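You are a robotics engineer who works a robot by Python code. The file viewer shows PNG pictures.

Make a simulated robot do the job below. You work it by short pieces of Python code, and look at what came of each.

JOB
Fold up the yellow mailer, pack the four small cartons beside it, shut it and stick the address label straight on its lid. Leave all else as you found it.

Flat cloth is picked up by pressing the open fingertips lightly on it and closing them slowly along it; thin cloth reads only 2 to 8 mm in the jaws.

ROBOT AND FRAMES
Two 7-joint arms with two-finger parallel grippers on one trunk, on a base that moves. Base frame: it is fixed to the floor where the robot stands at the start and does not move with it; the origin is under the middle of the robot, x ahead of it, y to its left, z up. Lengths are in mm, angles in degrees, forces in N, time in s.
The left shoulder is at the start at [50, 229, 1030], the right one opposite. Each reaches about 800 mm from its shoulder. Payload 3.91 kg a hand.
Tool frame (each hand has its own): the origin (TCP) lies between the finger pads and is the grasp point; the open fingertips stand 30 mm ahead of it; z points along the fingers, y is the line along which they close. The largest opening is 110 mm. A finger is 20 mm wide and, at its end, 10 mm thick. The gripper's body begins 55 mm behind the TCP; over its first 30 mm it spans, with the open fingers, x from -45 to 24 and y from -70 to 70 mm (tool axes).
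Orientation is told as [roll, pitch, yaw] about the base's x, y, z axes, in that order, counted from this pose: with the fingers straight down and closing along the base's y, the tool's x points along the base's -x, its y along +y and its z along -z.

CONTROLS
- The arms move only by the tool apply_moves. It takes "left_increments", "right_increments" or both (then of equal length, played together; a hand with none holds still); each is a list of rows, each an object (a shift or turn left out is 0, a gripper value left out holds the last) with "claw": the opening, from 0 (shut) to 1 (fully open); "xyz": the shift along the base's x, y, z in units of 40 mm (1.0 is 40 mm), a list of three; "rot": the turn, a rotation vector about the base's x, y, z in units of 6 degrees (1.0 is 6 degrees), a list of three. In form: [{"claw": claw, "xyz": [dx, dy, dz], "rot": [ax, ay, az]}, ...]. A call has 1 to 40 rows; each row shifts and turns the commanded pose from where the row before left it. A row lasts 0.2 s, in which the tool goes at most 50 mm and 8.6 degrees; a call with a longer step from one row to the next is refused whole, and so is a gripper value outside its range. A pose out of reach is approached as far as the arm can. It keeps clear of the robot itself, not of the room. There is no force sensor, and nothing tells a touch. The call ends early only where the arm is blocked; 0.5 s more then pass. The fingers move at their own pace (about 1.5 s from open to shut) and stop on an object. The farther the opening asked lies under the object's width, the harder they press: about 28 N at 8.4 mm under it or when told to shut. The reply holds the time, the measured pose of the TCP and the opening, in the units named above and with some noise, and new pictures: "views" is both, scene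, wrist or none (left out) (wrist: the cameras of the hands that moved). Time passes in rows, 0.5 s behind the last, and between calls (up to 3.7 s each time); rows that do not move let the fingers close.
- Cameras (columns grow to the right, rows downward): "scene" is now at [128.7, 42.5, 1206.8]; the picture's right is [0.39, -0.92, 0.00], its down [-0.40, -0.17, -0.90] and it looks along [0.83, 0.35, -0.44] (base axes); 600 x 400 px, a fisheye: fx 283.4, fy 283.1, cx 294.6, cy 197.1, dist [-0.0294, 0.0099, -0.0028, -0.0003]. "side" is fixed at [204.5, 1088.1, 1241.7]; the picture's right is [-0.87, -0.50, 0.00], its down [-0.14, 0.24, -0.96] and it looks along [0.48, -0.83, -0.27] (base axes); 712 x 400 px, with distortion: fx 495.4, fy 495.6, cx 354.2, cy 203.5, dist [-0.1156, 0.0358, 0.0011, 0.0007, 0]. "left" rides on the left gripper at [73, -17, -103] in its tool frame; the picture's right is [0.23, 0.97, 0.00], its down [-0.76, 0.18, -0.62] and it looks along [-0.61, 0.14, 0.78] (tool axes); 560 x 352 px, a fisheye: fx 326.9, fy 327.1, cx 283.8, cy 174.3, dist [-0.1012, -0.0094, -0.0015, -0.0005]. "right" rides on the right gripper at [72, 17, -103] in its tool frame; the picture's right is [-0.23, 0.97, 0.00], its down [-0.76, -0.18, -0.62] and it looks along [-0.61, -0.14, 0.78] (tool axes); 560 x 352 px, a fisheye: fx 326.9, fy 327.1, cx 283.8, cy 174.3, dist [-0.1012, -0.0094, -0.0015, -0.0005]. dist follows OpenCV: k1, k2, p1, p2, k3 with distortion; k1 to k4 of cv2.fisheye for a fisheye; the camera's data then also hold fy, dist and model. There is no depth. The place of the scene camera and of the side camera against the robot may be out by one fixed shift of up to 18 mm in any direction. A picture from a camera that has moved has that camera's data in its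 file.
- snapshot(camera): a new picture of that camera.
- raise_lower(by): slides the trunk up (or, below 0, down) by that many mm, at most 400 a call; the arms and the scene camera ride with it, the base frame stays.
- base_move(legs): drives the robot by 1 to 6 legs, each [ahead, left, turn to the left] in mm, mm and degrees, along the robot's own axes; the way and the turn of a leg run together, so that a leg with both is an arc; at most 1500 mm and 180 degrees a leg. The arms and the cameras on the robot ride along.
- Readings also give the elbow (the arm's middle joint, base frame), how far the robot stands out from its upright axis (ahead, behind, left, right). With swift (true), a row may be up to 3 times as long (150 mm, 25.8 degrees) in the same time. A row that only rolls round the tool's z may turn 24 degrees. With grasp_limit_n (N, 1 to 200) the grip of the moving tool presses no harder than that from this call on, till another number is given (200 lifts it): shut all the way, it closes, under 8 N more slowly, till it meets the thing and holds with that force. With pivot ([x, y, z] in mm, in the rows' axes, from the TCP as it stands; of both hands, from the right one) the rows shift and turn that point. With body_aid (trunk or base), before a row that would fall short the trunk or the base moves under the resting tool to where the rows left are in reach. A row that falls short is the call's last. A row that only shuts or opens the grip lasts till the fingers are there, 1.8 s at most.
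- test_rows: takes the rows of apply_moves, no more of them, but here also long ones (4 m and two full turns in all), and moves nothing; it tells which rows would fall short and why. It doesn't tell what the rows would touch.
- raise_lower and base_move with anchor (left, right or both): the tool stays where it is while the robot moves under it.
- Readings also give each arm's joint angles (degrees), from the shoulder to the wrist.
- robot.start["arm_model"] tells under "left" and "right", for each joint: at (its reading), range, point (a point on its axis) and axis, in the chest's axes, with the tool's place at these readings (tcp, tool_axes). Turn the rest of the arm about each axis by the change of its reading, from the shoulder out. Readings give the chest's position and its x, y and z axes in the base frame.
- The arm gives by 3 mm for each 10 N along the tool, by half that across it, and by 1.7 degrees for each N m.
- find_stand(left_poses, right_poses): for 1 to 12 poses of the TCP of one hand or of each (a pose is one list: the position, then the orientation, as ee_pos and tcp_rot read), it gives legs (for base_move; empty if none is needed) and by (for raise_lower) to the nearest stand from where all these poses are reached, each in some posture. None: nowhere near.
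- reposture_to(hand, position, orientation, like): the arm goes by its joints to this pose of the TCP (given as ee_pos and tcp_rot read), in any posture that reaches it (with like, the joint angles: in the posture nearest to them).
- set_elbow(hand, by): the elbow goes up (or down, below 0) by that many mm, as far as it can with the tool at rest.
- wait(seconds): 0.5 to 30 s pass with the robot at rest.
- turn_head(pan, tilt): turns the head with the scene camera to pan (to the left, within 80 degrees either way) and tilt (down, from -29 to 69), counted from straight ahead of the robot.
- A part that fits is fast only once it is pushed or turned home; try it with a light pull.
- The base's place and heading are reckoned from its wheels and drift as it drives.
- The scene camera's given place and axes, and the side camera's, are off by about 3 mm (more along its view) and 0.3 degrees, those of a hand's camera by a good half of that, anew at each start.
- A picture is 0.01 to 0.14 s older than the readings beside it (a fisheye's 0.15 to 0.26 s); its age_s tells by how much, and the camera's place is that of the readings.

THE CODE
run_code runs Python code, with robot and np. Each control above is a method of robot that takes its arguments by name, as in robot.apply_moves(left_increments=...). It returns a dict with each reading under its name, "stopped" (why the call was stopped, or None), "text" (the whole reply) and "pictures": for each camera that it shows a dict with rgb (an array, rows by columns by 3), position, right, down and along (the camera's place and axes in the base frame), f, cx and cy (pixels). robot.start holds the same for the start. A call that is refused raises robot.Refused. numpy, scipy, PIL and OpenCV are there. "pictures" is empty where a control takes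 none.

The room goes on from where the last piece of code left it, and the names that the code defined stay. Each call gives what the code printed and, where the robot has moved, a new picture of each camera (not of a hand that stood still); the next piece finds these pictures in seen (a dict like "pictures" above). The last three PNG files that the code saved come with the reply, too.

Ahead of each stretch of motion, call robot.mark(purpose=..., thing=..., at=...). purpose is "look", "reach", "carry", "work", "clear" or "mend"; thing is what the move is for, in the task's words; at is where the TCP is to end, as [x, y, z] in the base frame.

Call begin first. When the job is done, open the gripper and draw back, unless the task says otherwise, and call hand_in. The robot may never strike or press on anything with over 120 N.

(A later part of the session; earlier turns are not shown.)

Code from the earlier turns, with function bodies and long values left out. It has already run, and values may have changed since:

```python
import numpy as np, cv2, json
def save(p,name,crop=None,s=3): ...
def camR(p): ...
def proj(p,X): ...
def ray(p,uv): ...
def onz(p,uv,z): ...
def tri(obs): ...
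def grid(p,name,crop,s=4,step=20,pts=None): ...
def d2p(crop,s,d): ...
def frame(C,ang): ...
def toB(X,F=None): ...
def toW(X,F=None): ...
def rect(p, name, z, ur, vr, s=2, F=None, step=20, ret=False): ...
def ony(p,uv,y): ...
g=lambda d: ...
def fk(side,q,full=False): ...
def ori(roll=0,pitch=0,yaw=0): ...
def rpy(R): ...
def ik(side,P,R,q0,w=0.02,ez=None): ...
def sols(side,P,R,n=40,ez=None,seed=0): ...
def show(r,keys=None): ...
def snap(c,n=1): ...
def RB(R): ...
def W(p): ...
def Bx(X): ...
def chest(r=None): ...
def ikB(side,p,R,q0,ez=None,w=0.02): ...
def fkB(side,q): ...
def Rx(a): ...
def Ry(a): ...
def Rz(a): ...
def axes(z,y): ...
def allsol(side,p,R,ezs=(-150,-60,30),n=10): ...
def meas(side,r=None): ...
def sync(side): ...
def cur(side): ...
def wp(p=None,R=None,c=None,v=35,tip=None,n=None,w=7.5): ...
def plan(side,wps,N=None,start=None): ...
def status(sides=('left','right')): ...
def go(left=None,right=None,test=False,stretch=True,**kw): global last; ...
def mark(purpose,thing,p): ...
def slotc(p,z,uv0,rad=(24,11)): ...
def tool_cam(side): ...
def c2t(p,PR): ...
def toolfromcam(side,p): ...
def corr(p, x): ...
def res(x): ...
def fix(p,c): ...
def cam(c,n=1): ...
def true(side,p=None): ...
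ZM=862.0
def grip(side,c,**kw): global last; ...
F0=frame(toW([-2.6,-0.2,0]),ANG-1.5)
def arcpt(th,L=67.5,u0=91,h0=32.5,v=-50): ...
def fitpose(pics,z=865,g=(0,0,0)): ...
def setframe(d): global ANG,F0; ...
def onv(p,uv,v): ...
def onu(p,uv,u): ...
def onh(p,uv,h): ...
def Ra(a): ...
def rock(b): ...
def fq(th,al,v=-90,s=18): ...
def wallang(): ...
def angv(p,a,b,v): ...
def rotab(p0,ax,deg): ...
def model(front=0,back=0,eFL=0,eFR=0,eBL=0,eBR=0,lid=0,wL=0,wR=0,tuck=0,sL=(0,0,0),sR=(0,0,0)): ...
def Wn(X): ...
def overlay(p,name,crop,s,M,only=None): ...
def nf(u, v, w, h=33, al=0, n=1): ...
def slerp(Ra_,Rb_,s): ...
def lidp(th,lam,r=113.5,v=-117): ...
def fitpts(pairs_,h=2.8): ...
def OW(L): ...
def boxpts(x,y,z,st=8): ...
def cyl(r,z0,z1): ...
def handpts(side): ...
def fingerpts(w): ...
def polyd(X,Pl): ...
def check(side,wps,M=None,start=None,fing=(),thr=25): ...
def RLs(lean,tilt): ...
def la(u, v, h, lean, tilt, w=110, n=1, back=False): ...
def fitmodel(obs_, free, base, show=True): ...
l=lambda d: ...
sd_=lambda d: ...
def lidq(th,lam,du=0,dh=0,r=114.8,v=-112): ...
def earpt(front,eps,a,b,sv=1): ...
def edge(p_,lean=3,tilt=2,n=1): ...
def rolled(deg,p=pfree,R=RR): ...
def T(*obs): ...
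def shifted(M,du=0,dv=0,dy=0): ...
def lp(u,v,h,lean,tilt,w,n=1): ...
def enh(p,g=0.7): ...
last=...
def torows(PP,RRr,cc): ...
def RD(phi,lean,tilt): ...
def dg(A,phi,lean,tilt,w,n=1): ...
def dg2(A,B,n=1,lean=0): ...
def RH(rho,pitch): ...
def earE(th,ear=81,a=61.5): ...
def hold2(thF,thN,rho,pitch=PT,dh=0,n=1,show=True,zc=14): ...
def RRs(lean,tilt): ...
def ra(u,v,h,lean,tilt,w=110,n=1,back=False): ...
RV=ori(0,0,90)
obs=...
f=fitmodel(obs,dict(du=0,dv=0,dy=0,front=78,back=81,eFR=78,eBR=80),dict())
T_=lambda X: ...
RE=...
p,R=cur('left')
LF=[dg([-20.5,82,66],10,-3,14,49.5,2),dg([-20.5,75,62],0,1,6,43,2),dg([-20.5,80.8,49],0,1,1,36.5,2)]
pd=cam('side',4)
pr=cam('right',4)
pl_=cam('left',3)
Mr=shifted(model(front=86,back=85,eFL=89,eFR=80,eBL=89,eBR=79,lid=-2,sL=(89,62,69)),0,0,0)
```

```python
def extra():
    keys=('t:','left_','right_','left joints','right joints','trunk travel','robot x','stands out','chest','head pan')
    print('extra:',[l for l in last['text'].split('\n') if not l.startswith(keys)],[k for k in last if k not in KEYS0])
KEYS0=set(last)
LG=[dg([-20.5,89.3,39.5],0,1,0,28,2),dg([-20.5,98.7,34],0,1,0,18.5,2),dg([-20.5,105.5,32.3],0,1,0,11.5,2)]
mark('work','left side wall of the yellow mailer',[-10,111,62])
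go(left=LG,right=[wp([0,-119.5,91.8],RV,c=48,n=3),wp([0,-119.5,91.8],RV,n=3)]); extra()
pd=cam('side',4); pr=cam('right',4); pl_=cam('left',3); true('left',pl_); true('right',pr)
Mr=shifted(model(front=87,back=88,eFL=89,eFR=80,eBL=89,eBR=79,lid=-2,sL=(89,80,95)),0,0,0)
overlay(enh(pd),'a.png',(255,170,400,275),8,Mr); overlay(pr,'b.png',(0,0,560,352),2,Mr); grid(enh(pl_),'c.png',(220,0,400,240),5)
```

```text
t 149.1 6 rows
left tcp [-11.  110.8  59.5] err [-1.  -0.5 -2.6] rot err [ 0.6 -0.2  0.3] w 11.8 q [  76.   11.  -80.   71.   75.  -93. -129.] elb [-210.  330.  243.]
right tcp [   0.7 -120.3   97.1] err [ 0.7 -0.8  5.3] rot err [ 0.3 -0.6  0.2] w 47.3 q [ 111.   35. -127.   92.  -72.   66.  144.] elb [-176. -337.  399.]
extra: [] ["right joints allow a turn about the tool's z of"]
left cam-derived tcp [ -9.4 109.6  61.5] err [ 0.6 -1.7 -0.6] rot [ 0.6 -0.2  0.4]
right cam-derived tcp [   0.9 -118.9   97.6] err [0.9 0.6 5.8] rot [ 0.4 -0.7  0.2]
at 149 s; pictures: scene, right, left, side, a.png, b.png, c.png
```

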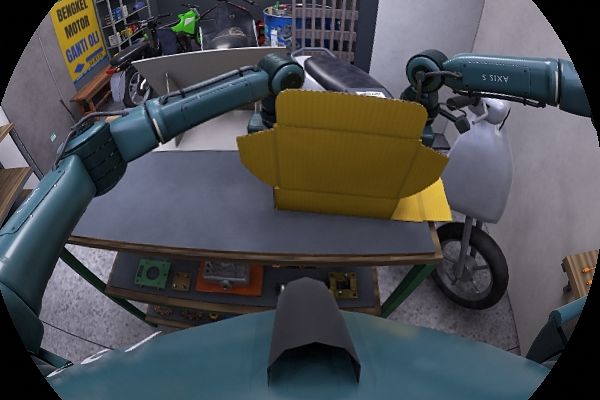

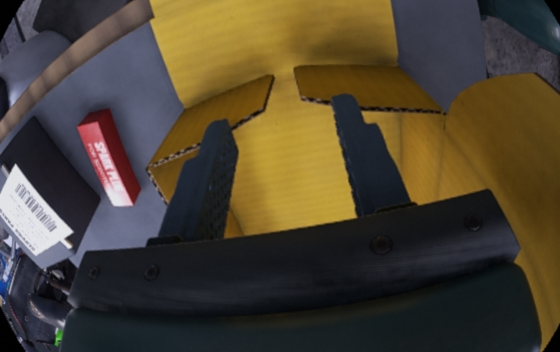

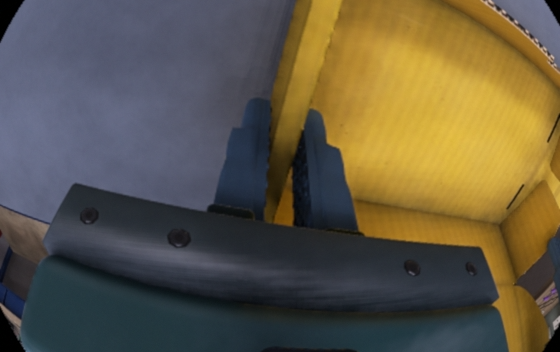

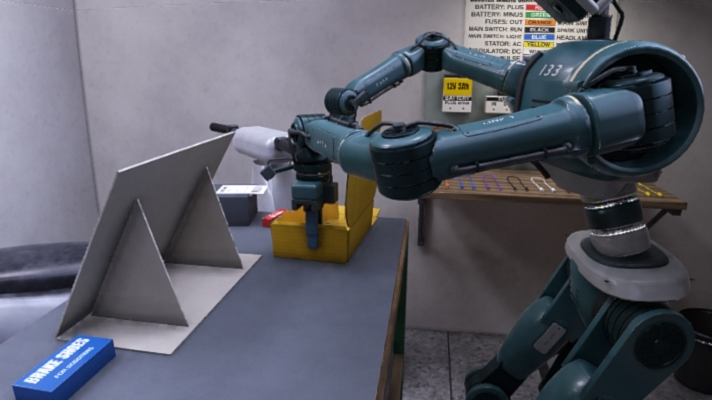

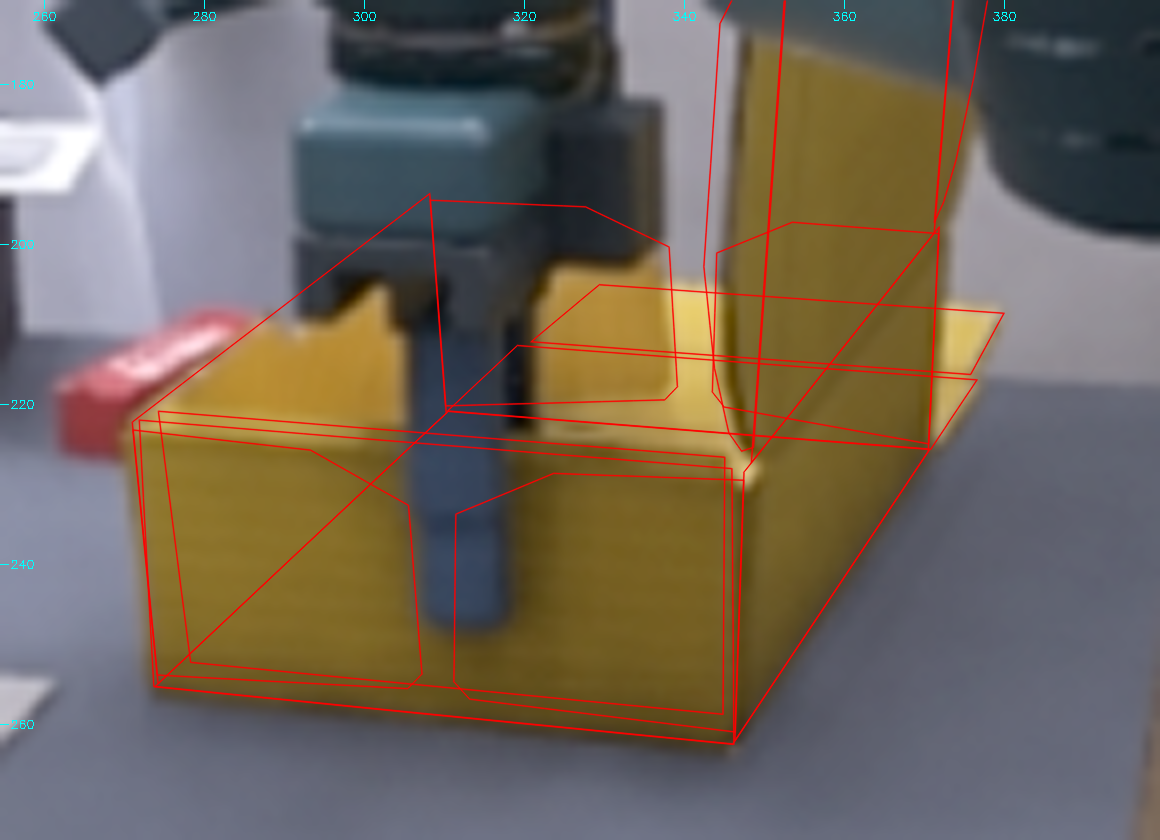

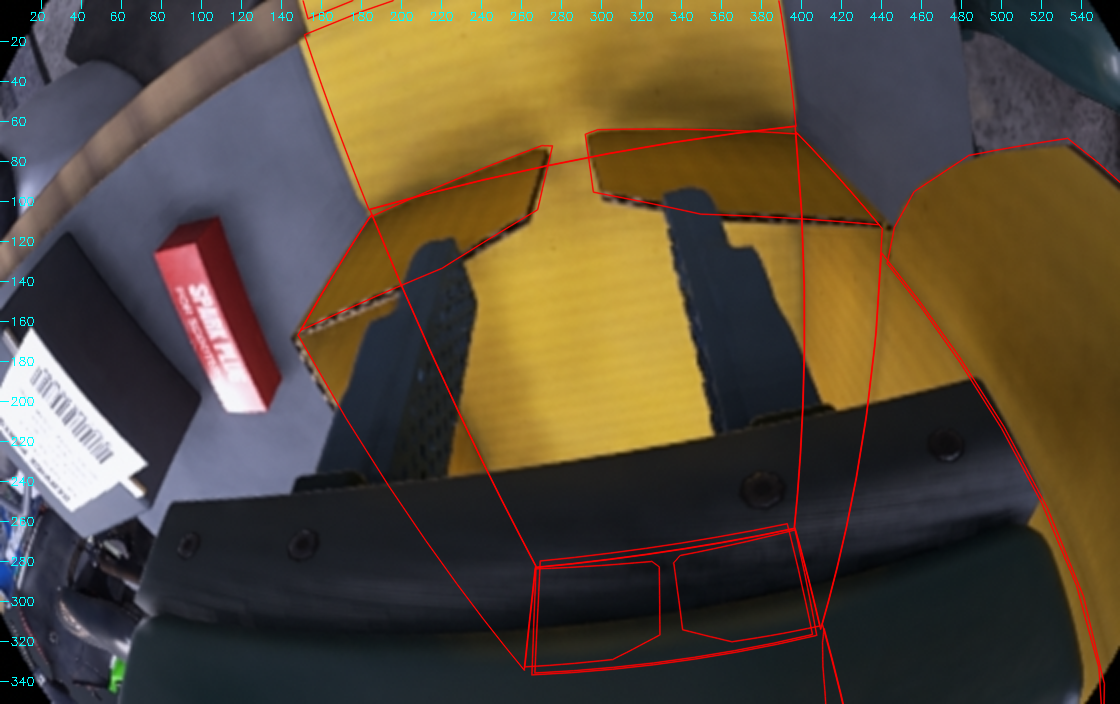

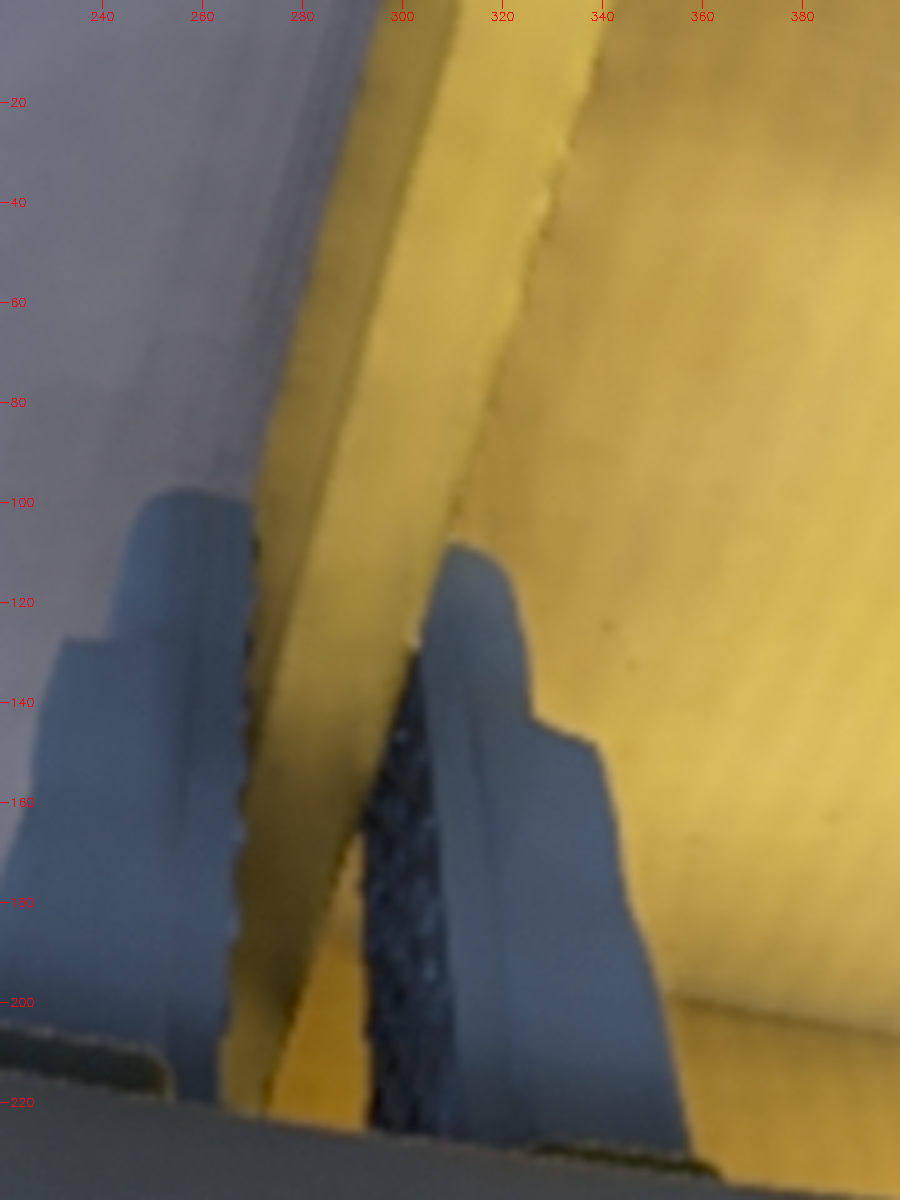

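```python
KEYS0=set(last)|{"right joints allow a turn about the tool's z of","left joints allow a turn about the tool's z of"}
mark('work','left side wall of the yellow mailer',[-10,112,61])
go(left=[wp([-10,113.2,61.5],RLs(1,0),c=6,n=2),wp([-10,113.2,61.5],RLs(1,0),n=1)]); extra(); print(last['text'])
pd=cam('side',4); pl_=cam('left',3); true('left',pl_)
grid(enh(pd),'a.png',(255,190,370,275),10,10); grid(enh(pl_),'c.png',(220,0,400,240),5)
```

```text
t 149.8 3 rows
left tcp [-11.4 110.8  60. ] err [-1.4 -2.4 -1.5] rot err [ 0.4 -0.3  0.4] w 9.1 q [  76.   12.  -80.   71.   75.  -93. -129.] elb [-210.  331.  243.]
extra: [] []
t: 149.8
left_ee_pos: [713.3, 349.0, 922.0]
left_tcp_rot: [-0.4, -0.7, -164.0]
left_width: 9.1
left_joint angles: [75.9, 11.6, -80.1, 71.0, 75.0, -92.8, -128.8]
left_elbow: [463.0, 507.7, 1105.3]
right_ee_pos: [787.1, 129.6, 959.1]
right_tcp_rot: [-0.8, -0.3, 105.7]
right_width: 47.3
right_joint angles: [111.4, 34.9, -127.0, 91.5, -72.0, 65.7, 144.1]
right_elbow: [675.2, -126.0, 1261.4]
left joints allow a turn about the tool's z of: [40.0, -320.0]
trunk travel left (down, up): [-399.0, 104.0]
robot x, y, heading: [239.1, 118.2, 22.6]
stands out: [625.0, 295.0, 339.0, 467.0]
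chest position: [242.4, 120.3, 1177.5]
chest axes: [[0.9226, 0.3858, 0.0011], [-0.3858, 0.9226, -0.0004], [-0.0012, -0.0001, 1.0]]
head pan, tilt: [0.0, 49.9]
left cam-derived tcp [ -9.8 110.5  61. ] err [ 0.2 -2.7 -0.5] rot [ 0.4 -0.3  0.4]
at 150 s; pictures: scene, left, side, a.png, c.png
```

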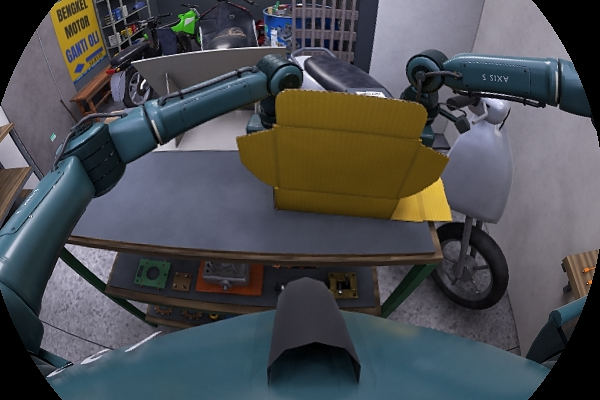

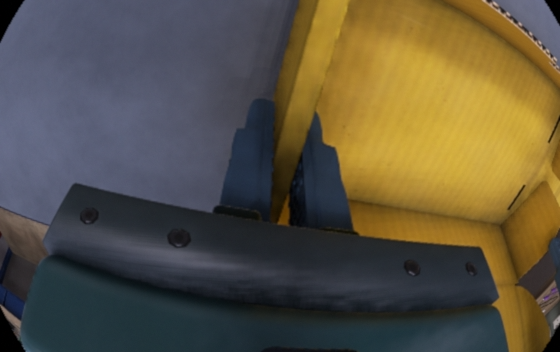

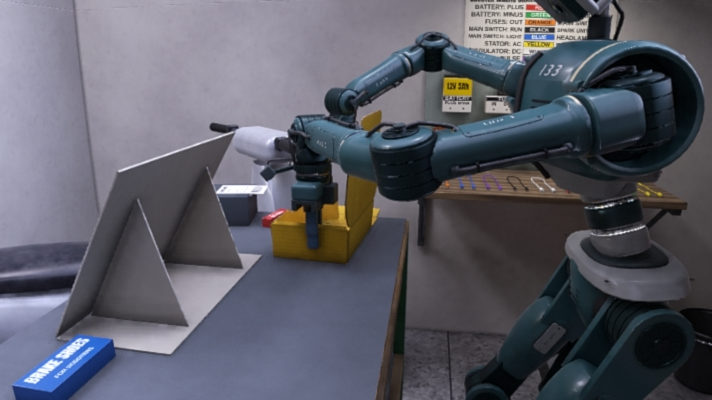

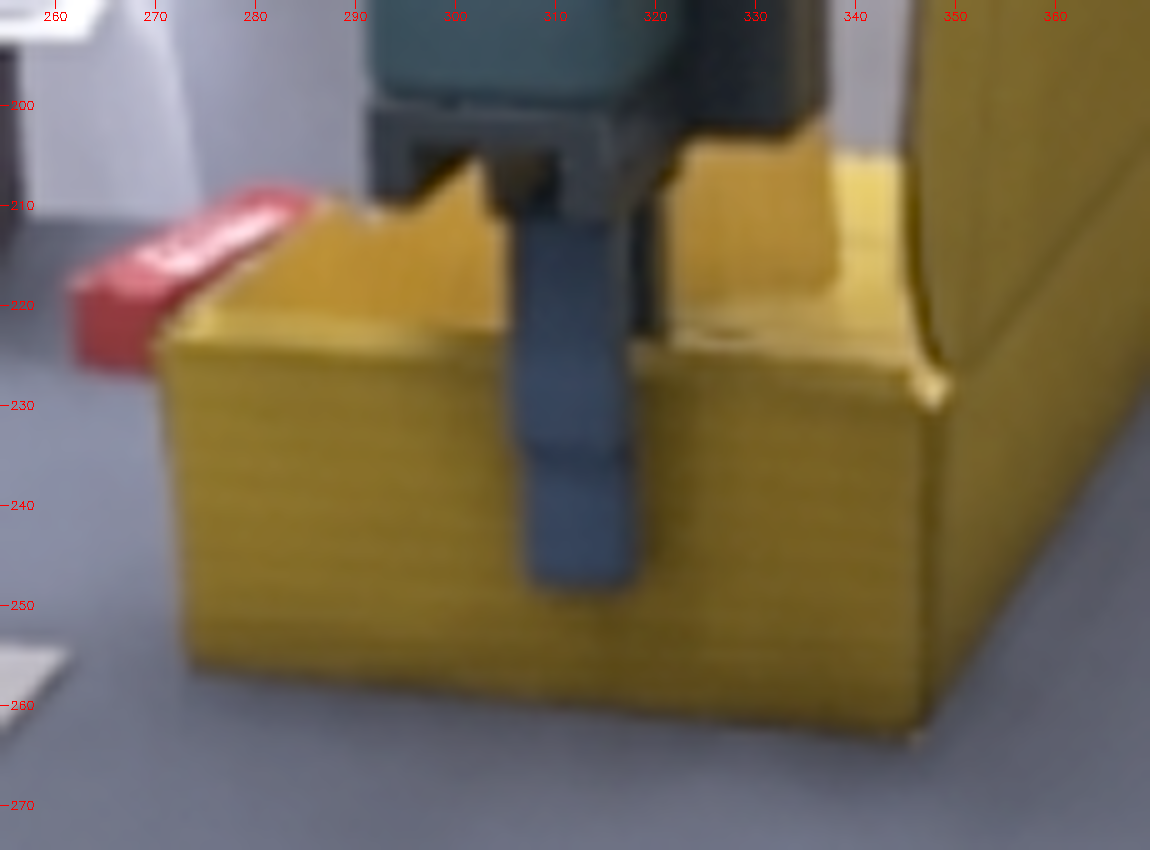

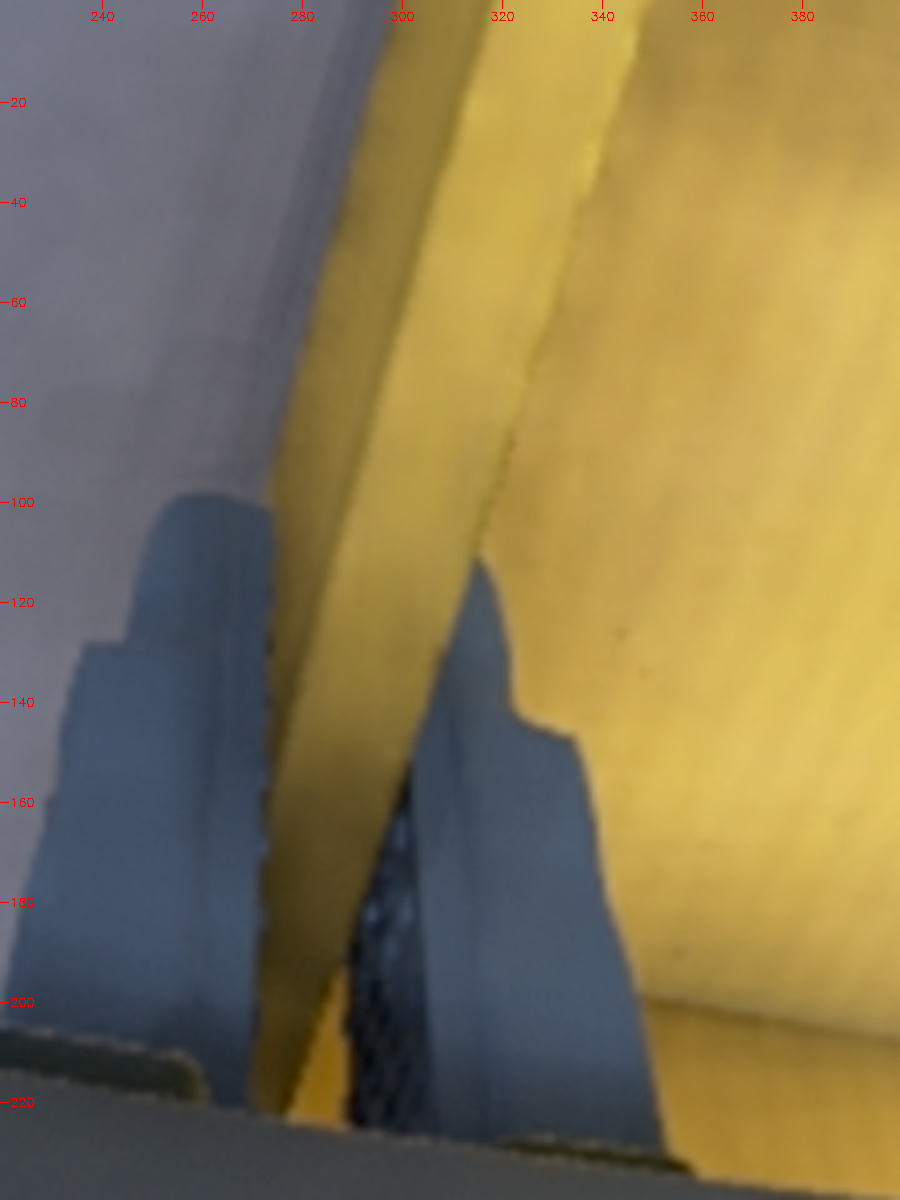

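```python
grip('left',0); extra()
pl_=cam('left',3); true('left',pl_); pd=cam('side',4)
grid(enh(pd),'a.png',(255,190,370,275),10,10); grid(enh(pl_),'c.png',(220,0,400,240),5)
```

```text
t 155.2 None
left tcp [-11.4 110.9  59.7] err [-1.4 -2.3 -1.8] rot err [ 0.5 -0.3  0.4] w 8.8 q [  76.   12.  -80.   71.   75.  -93. -129.] elb [-210.  331.  243.]
extra: [] []
left cam-derived tcp [ -9.9 110.5  60.8] err [ 0.1 -2.7 -0.7] rot [ 0.5 -0.3  0.4]
at 155 s; pictures: scene, side, a.png, c.png
```

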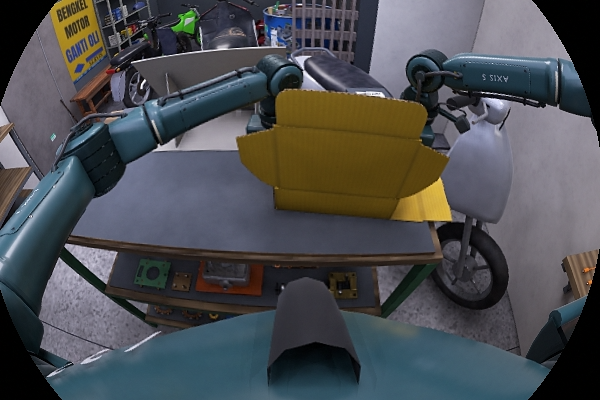

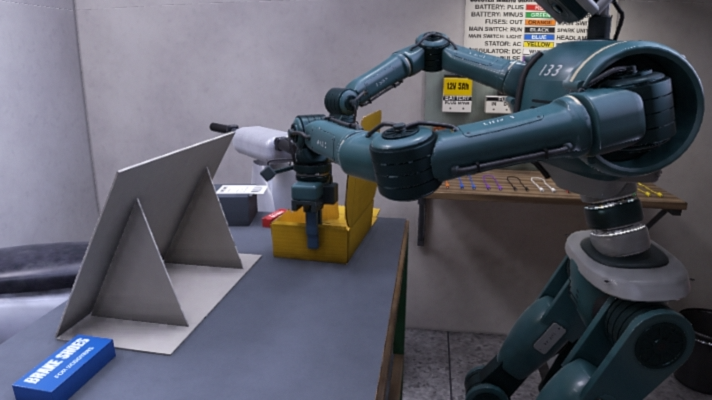

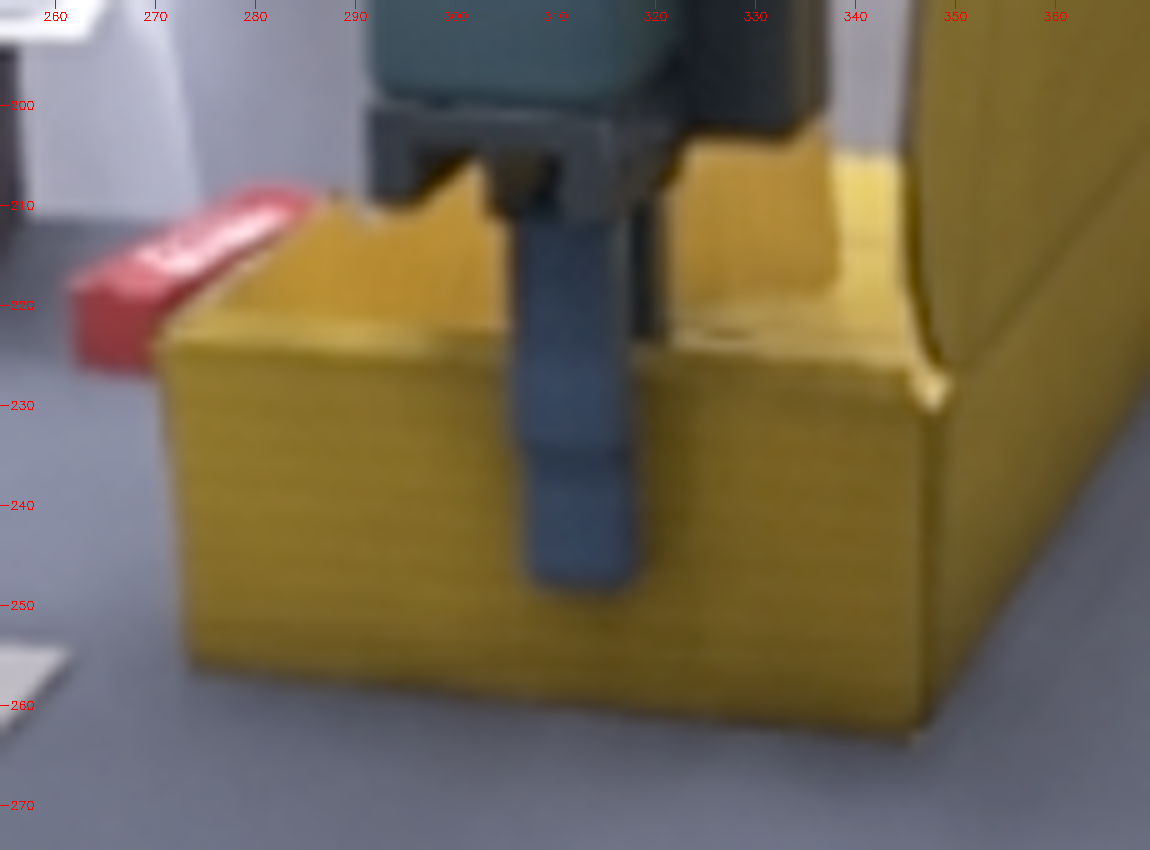

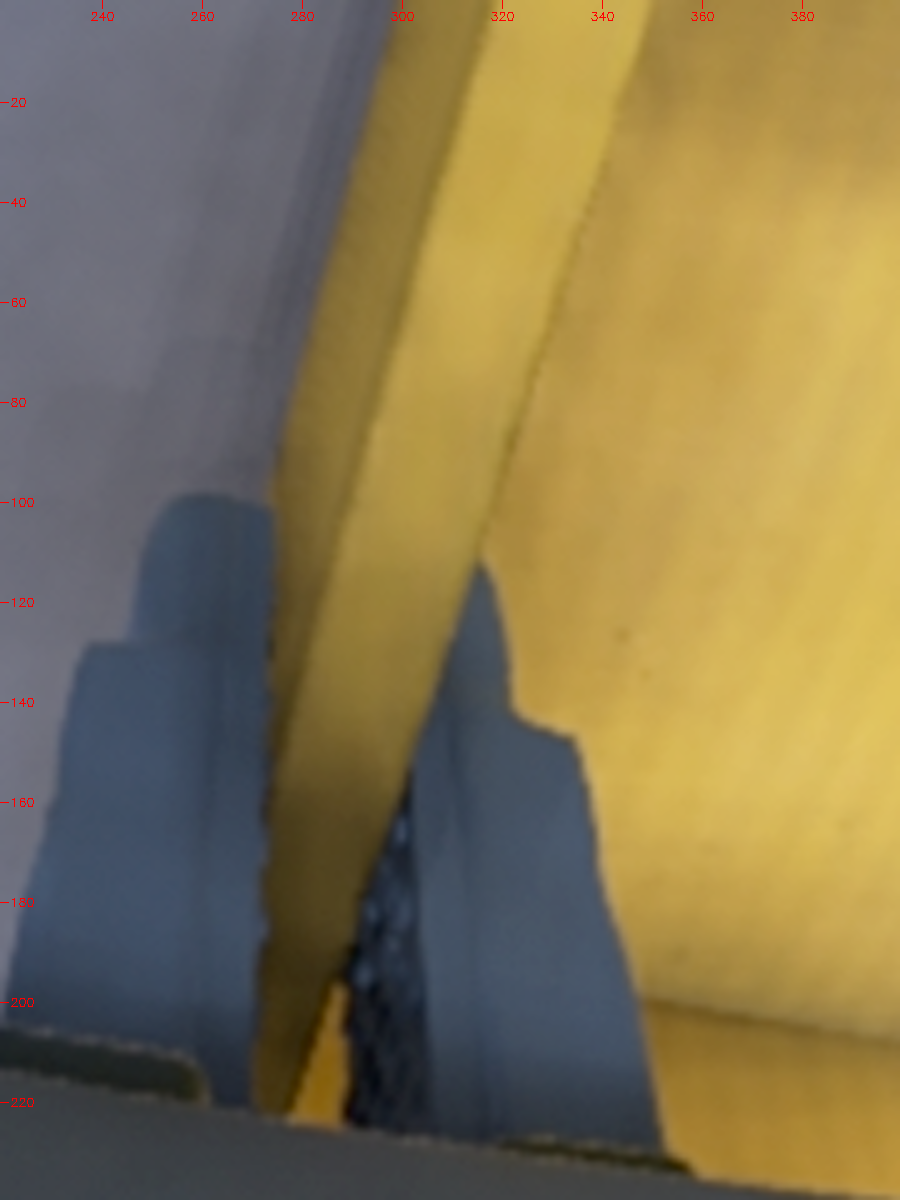

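```python
mark('work','left side wall of the yellow mailer',[-10,114,57])
go(left=[wp([-10,113.6,60],RLs(1,-2),c=5,n=2),wp([-10,114.2,56.5],RLs(1,-4.5),n=3)]); extra(); status(['right'])
pl_=cam('left',3); true('left',pl_); pd=cam('side',6)
grid(enh(pd),'a.png',(255,190,370,275),10,10); grid(enh(pl_),'c.png',(220,0,400,240),5)
```

```text
t 156.4 5 rows
left tcp [-11.5 110.4  59.5] err [-1.5 -3.8  3. ] rot err [-1.3 -0.2  0.3] w 9.9 q [  76.   10.  -81.   70.   74.  -94. -128.] elb [-205.  322.  249.]
extra: [] []
right tcp [   0.7 -120.4   97. ] err [ 0.7 -0.9  5.2] rot err [ 0.3 -0.9  0.1] w 47.3 q [ 111.   35. -127.   91.  -72.   66.  144.] elb [-180. -335.  401.]
left cam-derived tcp [ -9.  111.2  59.4] err [ 1.  -3.   2.9] rot [-1.4 -0.4  0.2]
at 156 s; pictures: scene, side, a.png, c.png
```

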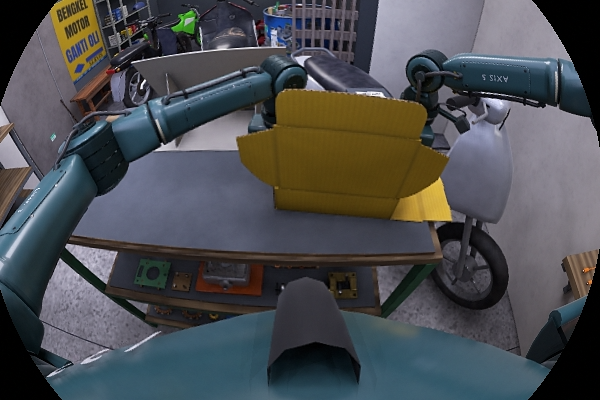

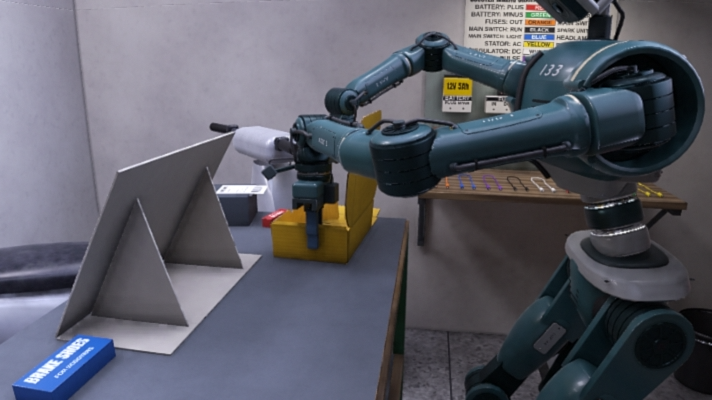

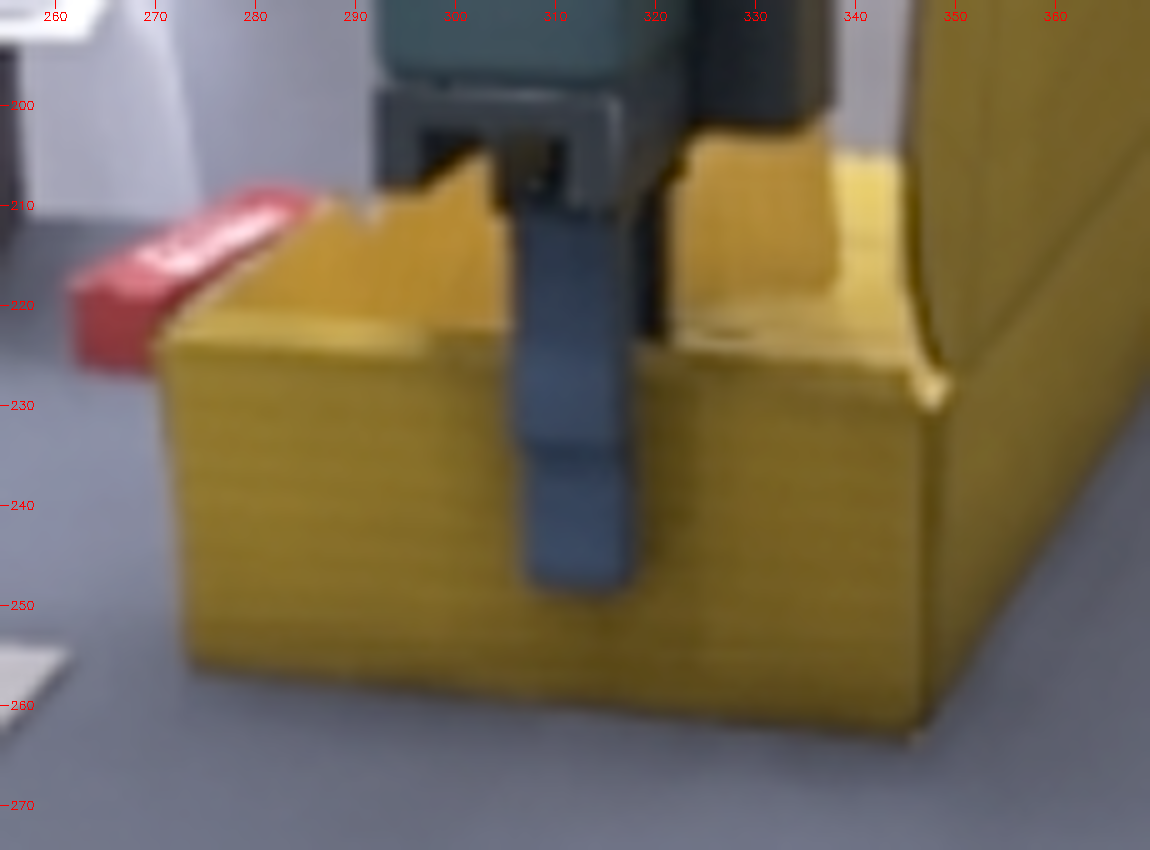

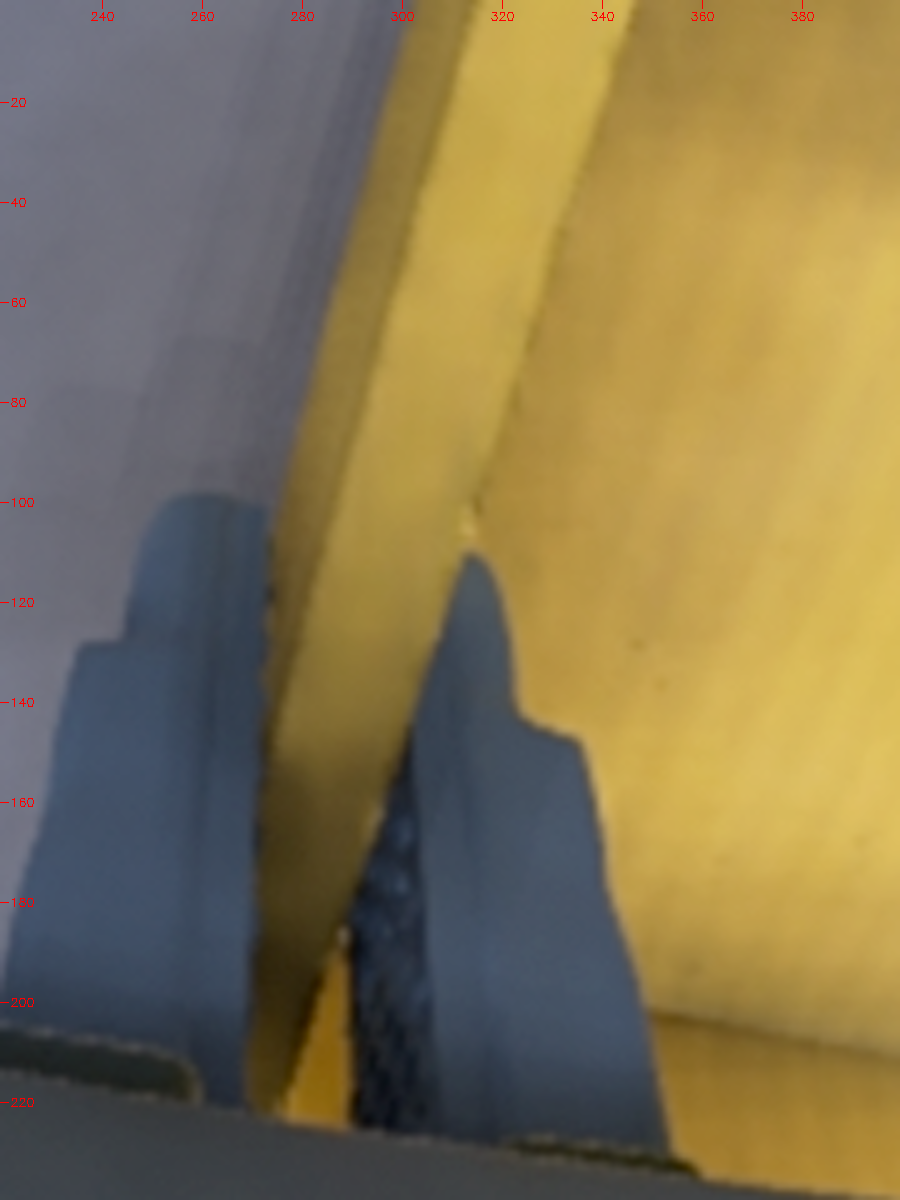

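```python
pd=cam('side',16); pl_=cam('left',8)
print('side cam',Bx(pd['position']),'left cam',Bx(pl_['position']))
g=pd['rgb'].astype(float)
for x in (280,285,290,295,300,330,335,340):
    print(x,[int(v) for v in g[216:231,x,1]])
for v,h in [(115.3,73),(106.8,73),(106.8,76),(115.3,1)]:
    print(v,h,np.round(proj(pd,Wn(np.array([[50,v,h],[30,v,h],[-45,v,h]]))),1).tolist())
# left camera: edges of the strip
gl=pl_['rgb'].astype(float)
for y in (5,40,80):
    row=gl[y,265:360,1]; d=np.diff(row); idx=np.argsort(-np.abs(d))[:6]; print(y,sorted([(265+int(i)+.5,round(d[i])) for i in idx]))
for uv in [(313,5),(345,5),(302.5,40),(333,40),(299.5,5)]:
    for h in (73,76): print(uv,h,Bx(onz(pl_,uv,ZM+h)) if False else np.round(onh(pl_,uv,h),1))
```

```text
side cam [-294.5  959.8  367.9] left cam [ 64.4 121.9 160.8]
280 [122, 111, 105, 105, 108, 125, 133, 128, 107, 83, 82, 85, 87, 86, 84]
285 [112, 111, 111, 110, 111, 123, 135, 133, 120, 85, 77, 81, 83, 83, 82]
290 [107, 107, 107, 108, 109, 115, 136, 142, 131, 96, 76, 77, 81, 82, 81]
295 [105, 103, 103, 103, 103, 105, 111, 113, 109, 93, 74, 72, 75, 78, 79]
300 [104, 102, 99, 97, 97, 97, 91, 70, 67, 64, 59, 61, 64, 67, 68]
330 [95, 93, 93, 99, 110, 115, 107, 102, 107, 81, 57, 57, 60, 61, 63]
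335 [97, 93, 93, 103, 116, 118, 115, 113, 113, 103, 72, 64, 66, 62, 61]
340 [169, 166, 162, 156, 149, 146, 141, 127, 128, 120, 87, 71, 72, 65, 59]
115.3 73 [[283.4, 222.3], [293.2, 223.1], [330.9, 226.2]]
106.8 73 [[285.0, 221.0], [294.8, 221.8], [332.2, 224.8]]
106.8 76 [[285.0, 219.5], [294.7, 220.3], [332.2, 223.3]]
115.3 1 [[284.8, 257.3], [294.4, 258.2], [331.3, 261.9]]
5 [(312.5, 12), (313.5, 13), (314.5, 12), (343.5, -12), (344.5, -30), (345.5, -18)]
40 [(302.5, 11), (303.5, 20), (304.5, 10), (331.5, -5), (332.5, -6), (333.5, -11)]
80 [(292.5, 12), (293.5, 13), (294.5, 9), (320.5, -13), (321.5, -10), (323.5, 8)]
(313, 5) 73 [[ 53.1 116.   73. ]]
(313, 5) 76 [[ 53.5 116.2  76. ]]
(345, 5) 73 [[ 55.8 107.8  73. ]]
(345, 5) 76 [[ 56.1 108.2  76. ]]
(302.5, 40) 73 [[ 42.2 116.1  73. ]]
(302.5, 40) 76 [[ 42.9 116.3  76. ]]
(333, 40) 73 [[ 44.5 108.   73. ]]
(333, 40) 76 [[ 45.2 108.5  76. ]]
(299.5, 5) 73 [[ 52.2 119.5  73. ]]
(299.5, 5) 76 [[ 52.6 119.5  76. ]]
at 156 s; pictures: none, as the robot has not moved
```

```python
_snap0=snap
def snap(c,n=1):
    rs=[robot.snapshot(camera=c) for i in range(n)]
    for r in rs:
        if r['text'].strip()!='taken': print('SNAP TEXT',r['text'])
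    ps=[r['pictures'][c] for r in rs]; p=dict(ps[-1])
    p['rgb']=np.clip(np.mean([q['rgb'].astype(float) for q in ps],0)+.5,0,255).astype(np.uint8)
    p['position']=np.mean([q['position'] for q in ps],0); p['psd']=np.std([q['position'] for q in ps],0)
    M=np.mean([camR(q) for q in ps],0); U,_,Vt=np.linalg.svd(M); M=U@Vt
    p['right'],p['down'],p['along']=M
    return p
def lb(u,v,h,lean,tilt,w,n=1): return wp([u,v,h],RLs(lean,tilt),c=w,tip=[0,-w/2,30],n=n)   # pad edge of the outer fingertip
mark('clear','left side wall of the yellow mailer',[-10,76,66])
go(left=[lb(-10.5,120.5,32,1,0,18,2),lb(-10.5,122,36,1,0,92,6)]); extra()
pl_=cam('left',6); true('left',pl_); pd=cam('side',6)
grid(enh(pd),'a.png',(255,190,370,275),10,10); grid(enh(pl_),'c.png',(140,0,360,240),5)
```

```text
t 158.4 8 rows
left tcp [-10.   74.9  60.7] err [-0.1 -1.1 -5.3] rot err [0.6 0.1 0.1] w 92.0 q [  77.    6.  -81.   66.   76.  -92. -127.] elb [-203.  298.  248.]
extra: [] []
left cam-derived tcp [-9.8 74.5 63. ] err [ 0.2 -1.5 -3. ] rot [0.5 0.2 0.2]
at 158 s; pictures: scene, left, side, a.png, c.png
```

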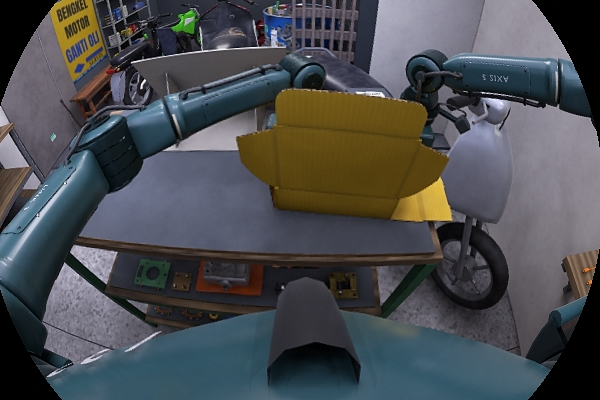

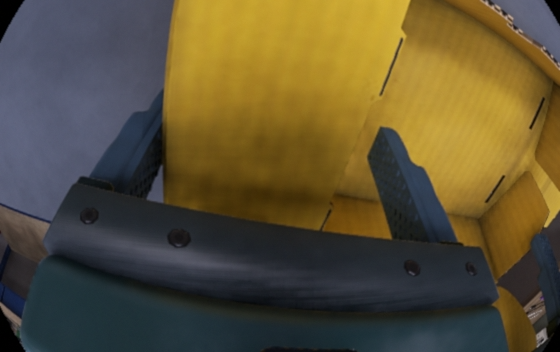

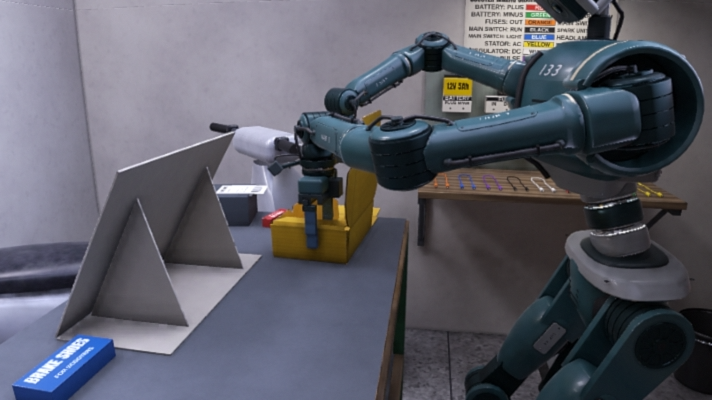

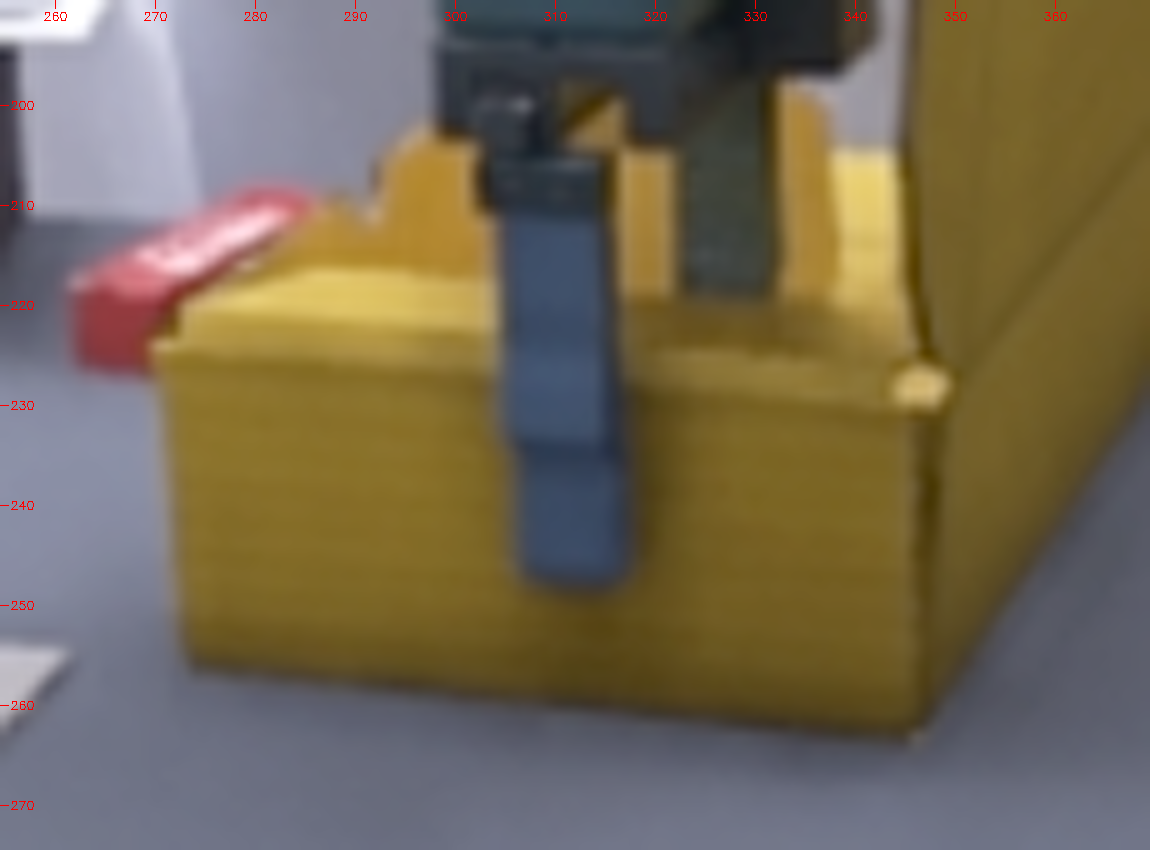

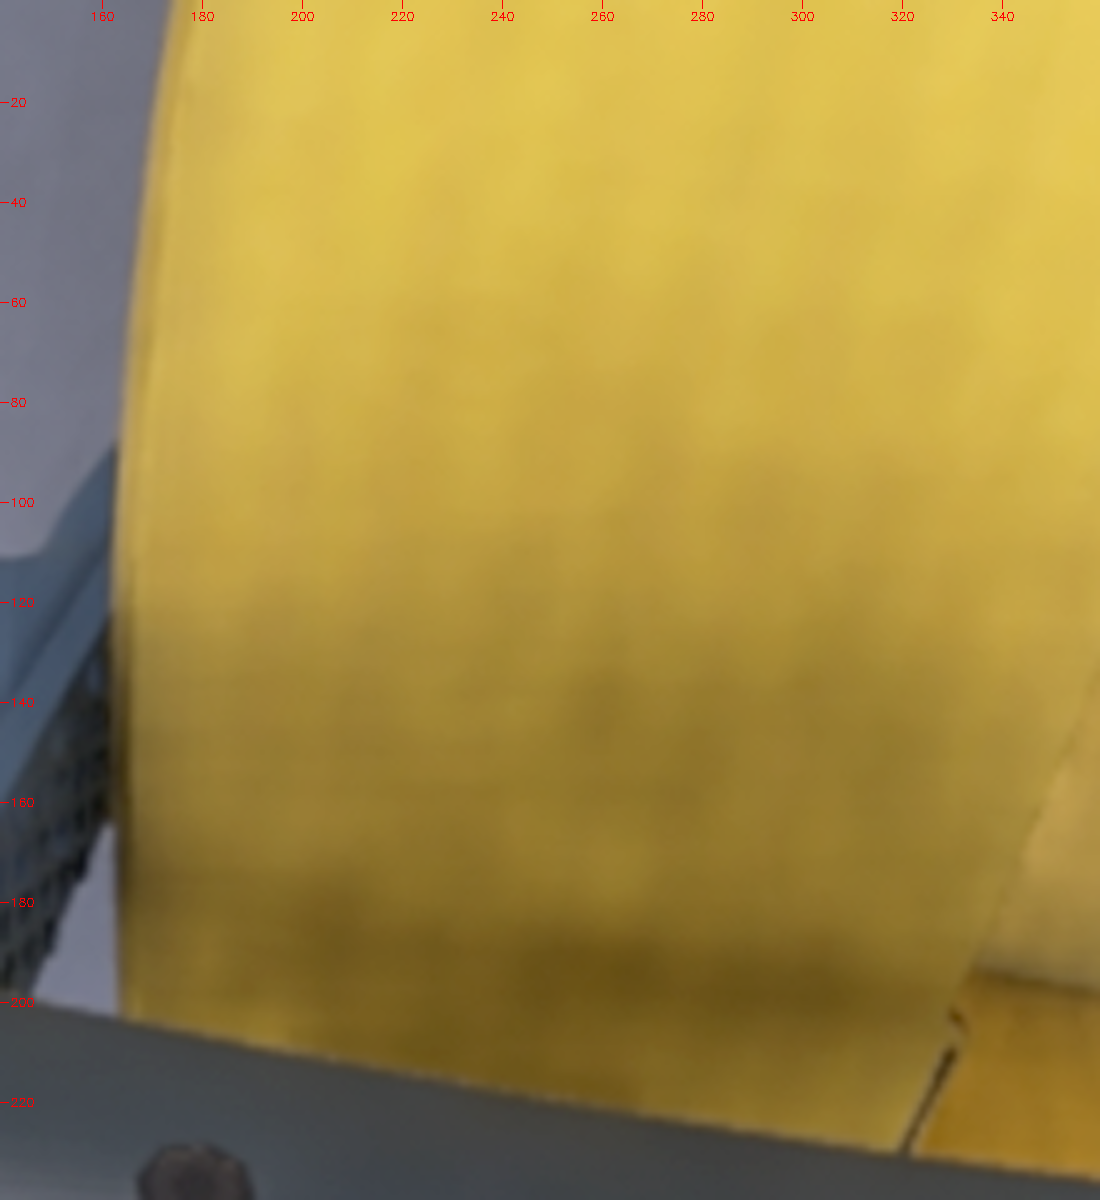

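```python
LH=[lb(-10.5,122,54,1,7,88,2),lb(-10.5,120,64,1,12,66,2),lp(-10.5,78,73,1,10,42,2),lp(-10.5,78,65,1,6,40,1),lp(-10.5,84,54,1,2,33.5,1.5),lp(-10.5,93,44.5,1,0,24.5,1.5),lp(-10.5,100.5,38,1,0,17,1.5),
    wp([-10,112.3,61],RLs(1,0),c=10,n=2),wp([-10,113.2,53],RLs(1,0),c=3,n=2),wp([-10,113.2,43],RLs(1,0),c=0,n=3)]
PP,RRr,cc=plan('left',LH)
for P_,R_,c in zip(PP,RRr,cc):
    f_=lambda t:np.round(Bx(P_+R_@np.array(t,float))[1:]+[-1.5,-3],1)
    print(round(c,1),'A',f_([0,c/2,30]),'B',f_([0,-c/2,30]),'B at top',round(float(f_([0,-c/2,30])[0]+(72-f_([0,-c/2,30])[1])*(-(F0[1]@R_)[1,2]/-(F0[1]@R_)[2,2]*-1)*-1),1))
for uv in [(403,38),(381,95),(331,208)]:
    for b in (190,195,200): 
        X=np.array([0,116.5-70*np.cos(np.radians(b-180)),74-70*np.sin(np.radians(b-180))]); print(uv,b,X[1:],np.round(onh(pl_,uv,X[2]),1))
```

```text
92.0 A [28.5 33. ] B [120.5  33. ] B at top 120.5
90.1 A [30.1 48.8] B [119.9  43.4] B at top 121.6
88.1 A [33.  61.2] B [120.5  50.7] B at top 123.0
77.9 A [42.3 69.7] B [119.2  57.1] B at top 121.6
67.2 A [52.9 74.6] B [118.6  61. ] B at top 120.9
55.6 A [64.9 72.9] B [119.4  62.2] B at top 121.3
43.9 A [75.4 70.4] B [118.6  62.7] B at top 120.3
40.4 A [76.2 63.6] B [116.3  58.9] B at top 117.8
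36.6 A [79.5 56.1] B [116.   53.6] B at top 117.3
31.9 A [83.8 49.2] B [115.7  48.3] B at top 116.4
26.1 A [89.8 43. ] B [115.9  42.8] B at top 116.1
20.9 A [95.1 38.2] B [116.1  38.2] B at top 116.1
16.4 A [99.7 34.3] B [116.1  34.3] B at top 116.1
12.9 A [103.3  30.9] B [116.2  30.9] B at top 116.2
9.5 A [106.1  27.5] B [115.7  27.5] B at top 115.7
6.1 A [108.4  23.5] B [114.5  23.5] B at top 114.5
2.9 A [110.2  19.7] B [113.2  19.7] B at top 113.2
1.9 A [110.7  16.3] B [112.7  16.3] B at top 112.7
1.0 A [111.2  13. ] B [112.2  13. ] B at top 112.2
0.0 A [111.7  10. ] B [111.7  10. ] B at top 111.7
(403, 38) 190 [47.6 61.8] [[49.2 46.5 61.8]]
(403, 38) 195 [48.9 55.9] [[48.3 44.  55.9]]
(403, 38) 200 [50.7 50.1] [[47.4 41.5 50.1]]
(381, 95) 190 [47.6 61.8] [[25.9 46.5 61.8]]
(381, 95) 195 [48.9 55.9] [[23.7 43.9 55.9]]
(381, 95) 200 [50.7 50.1] [[21.4 41.5 50.1]]
(331, 208) 190 [47.6 61.8] [[-31.8  46.4  61.8]]
(331, 208) 195 [48.9 55.9] [[-37.4  43.9  55.9]]
(331, 208) 200 [50.7 50.1] [[-43.   41.4  50.1]]
at 158 s; pictures: none, as the robot has not moved
```

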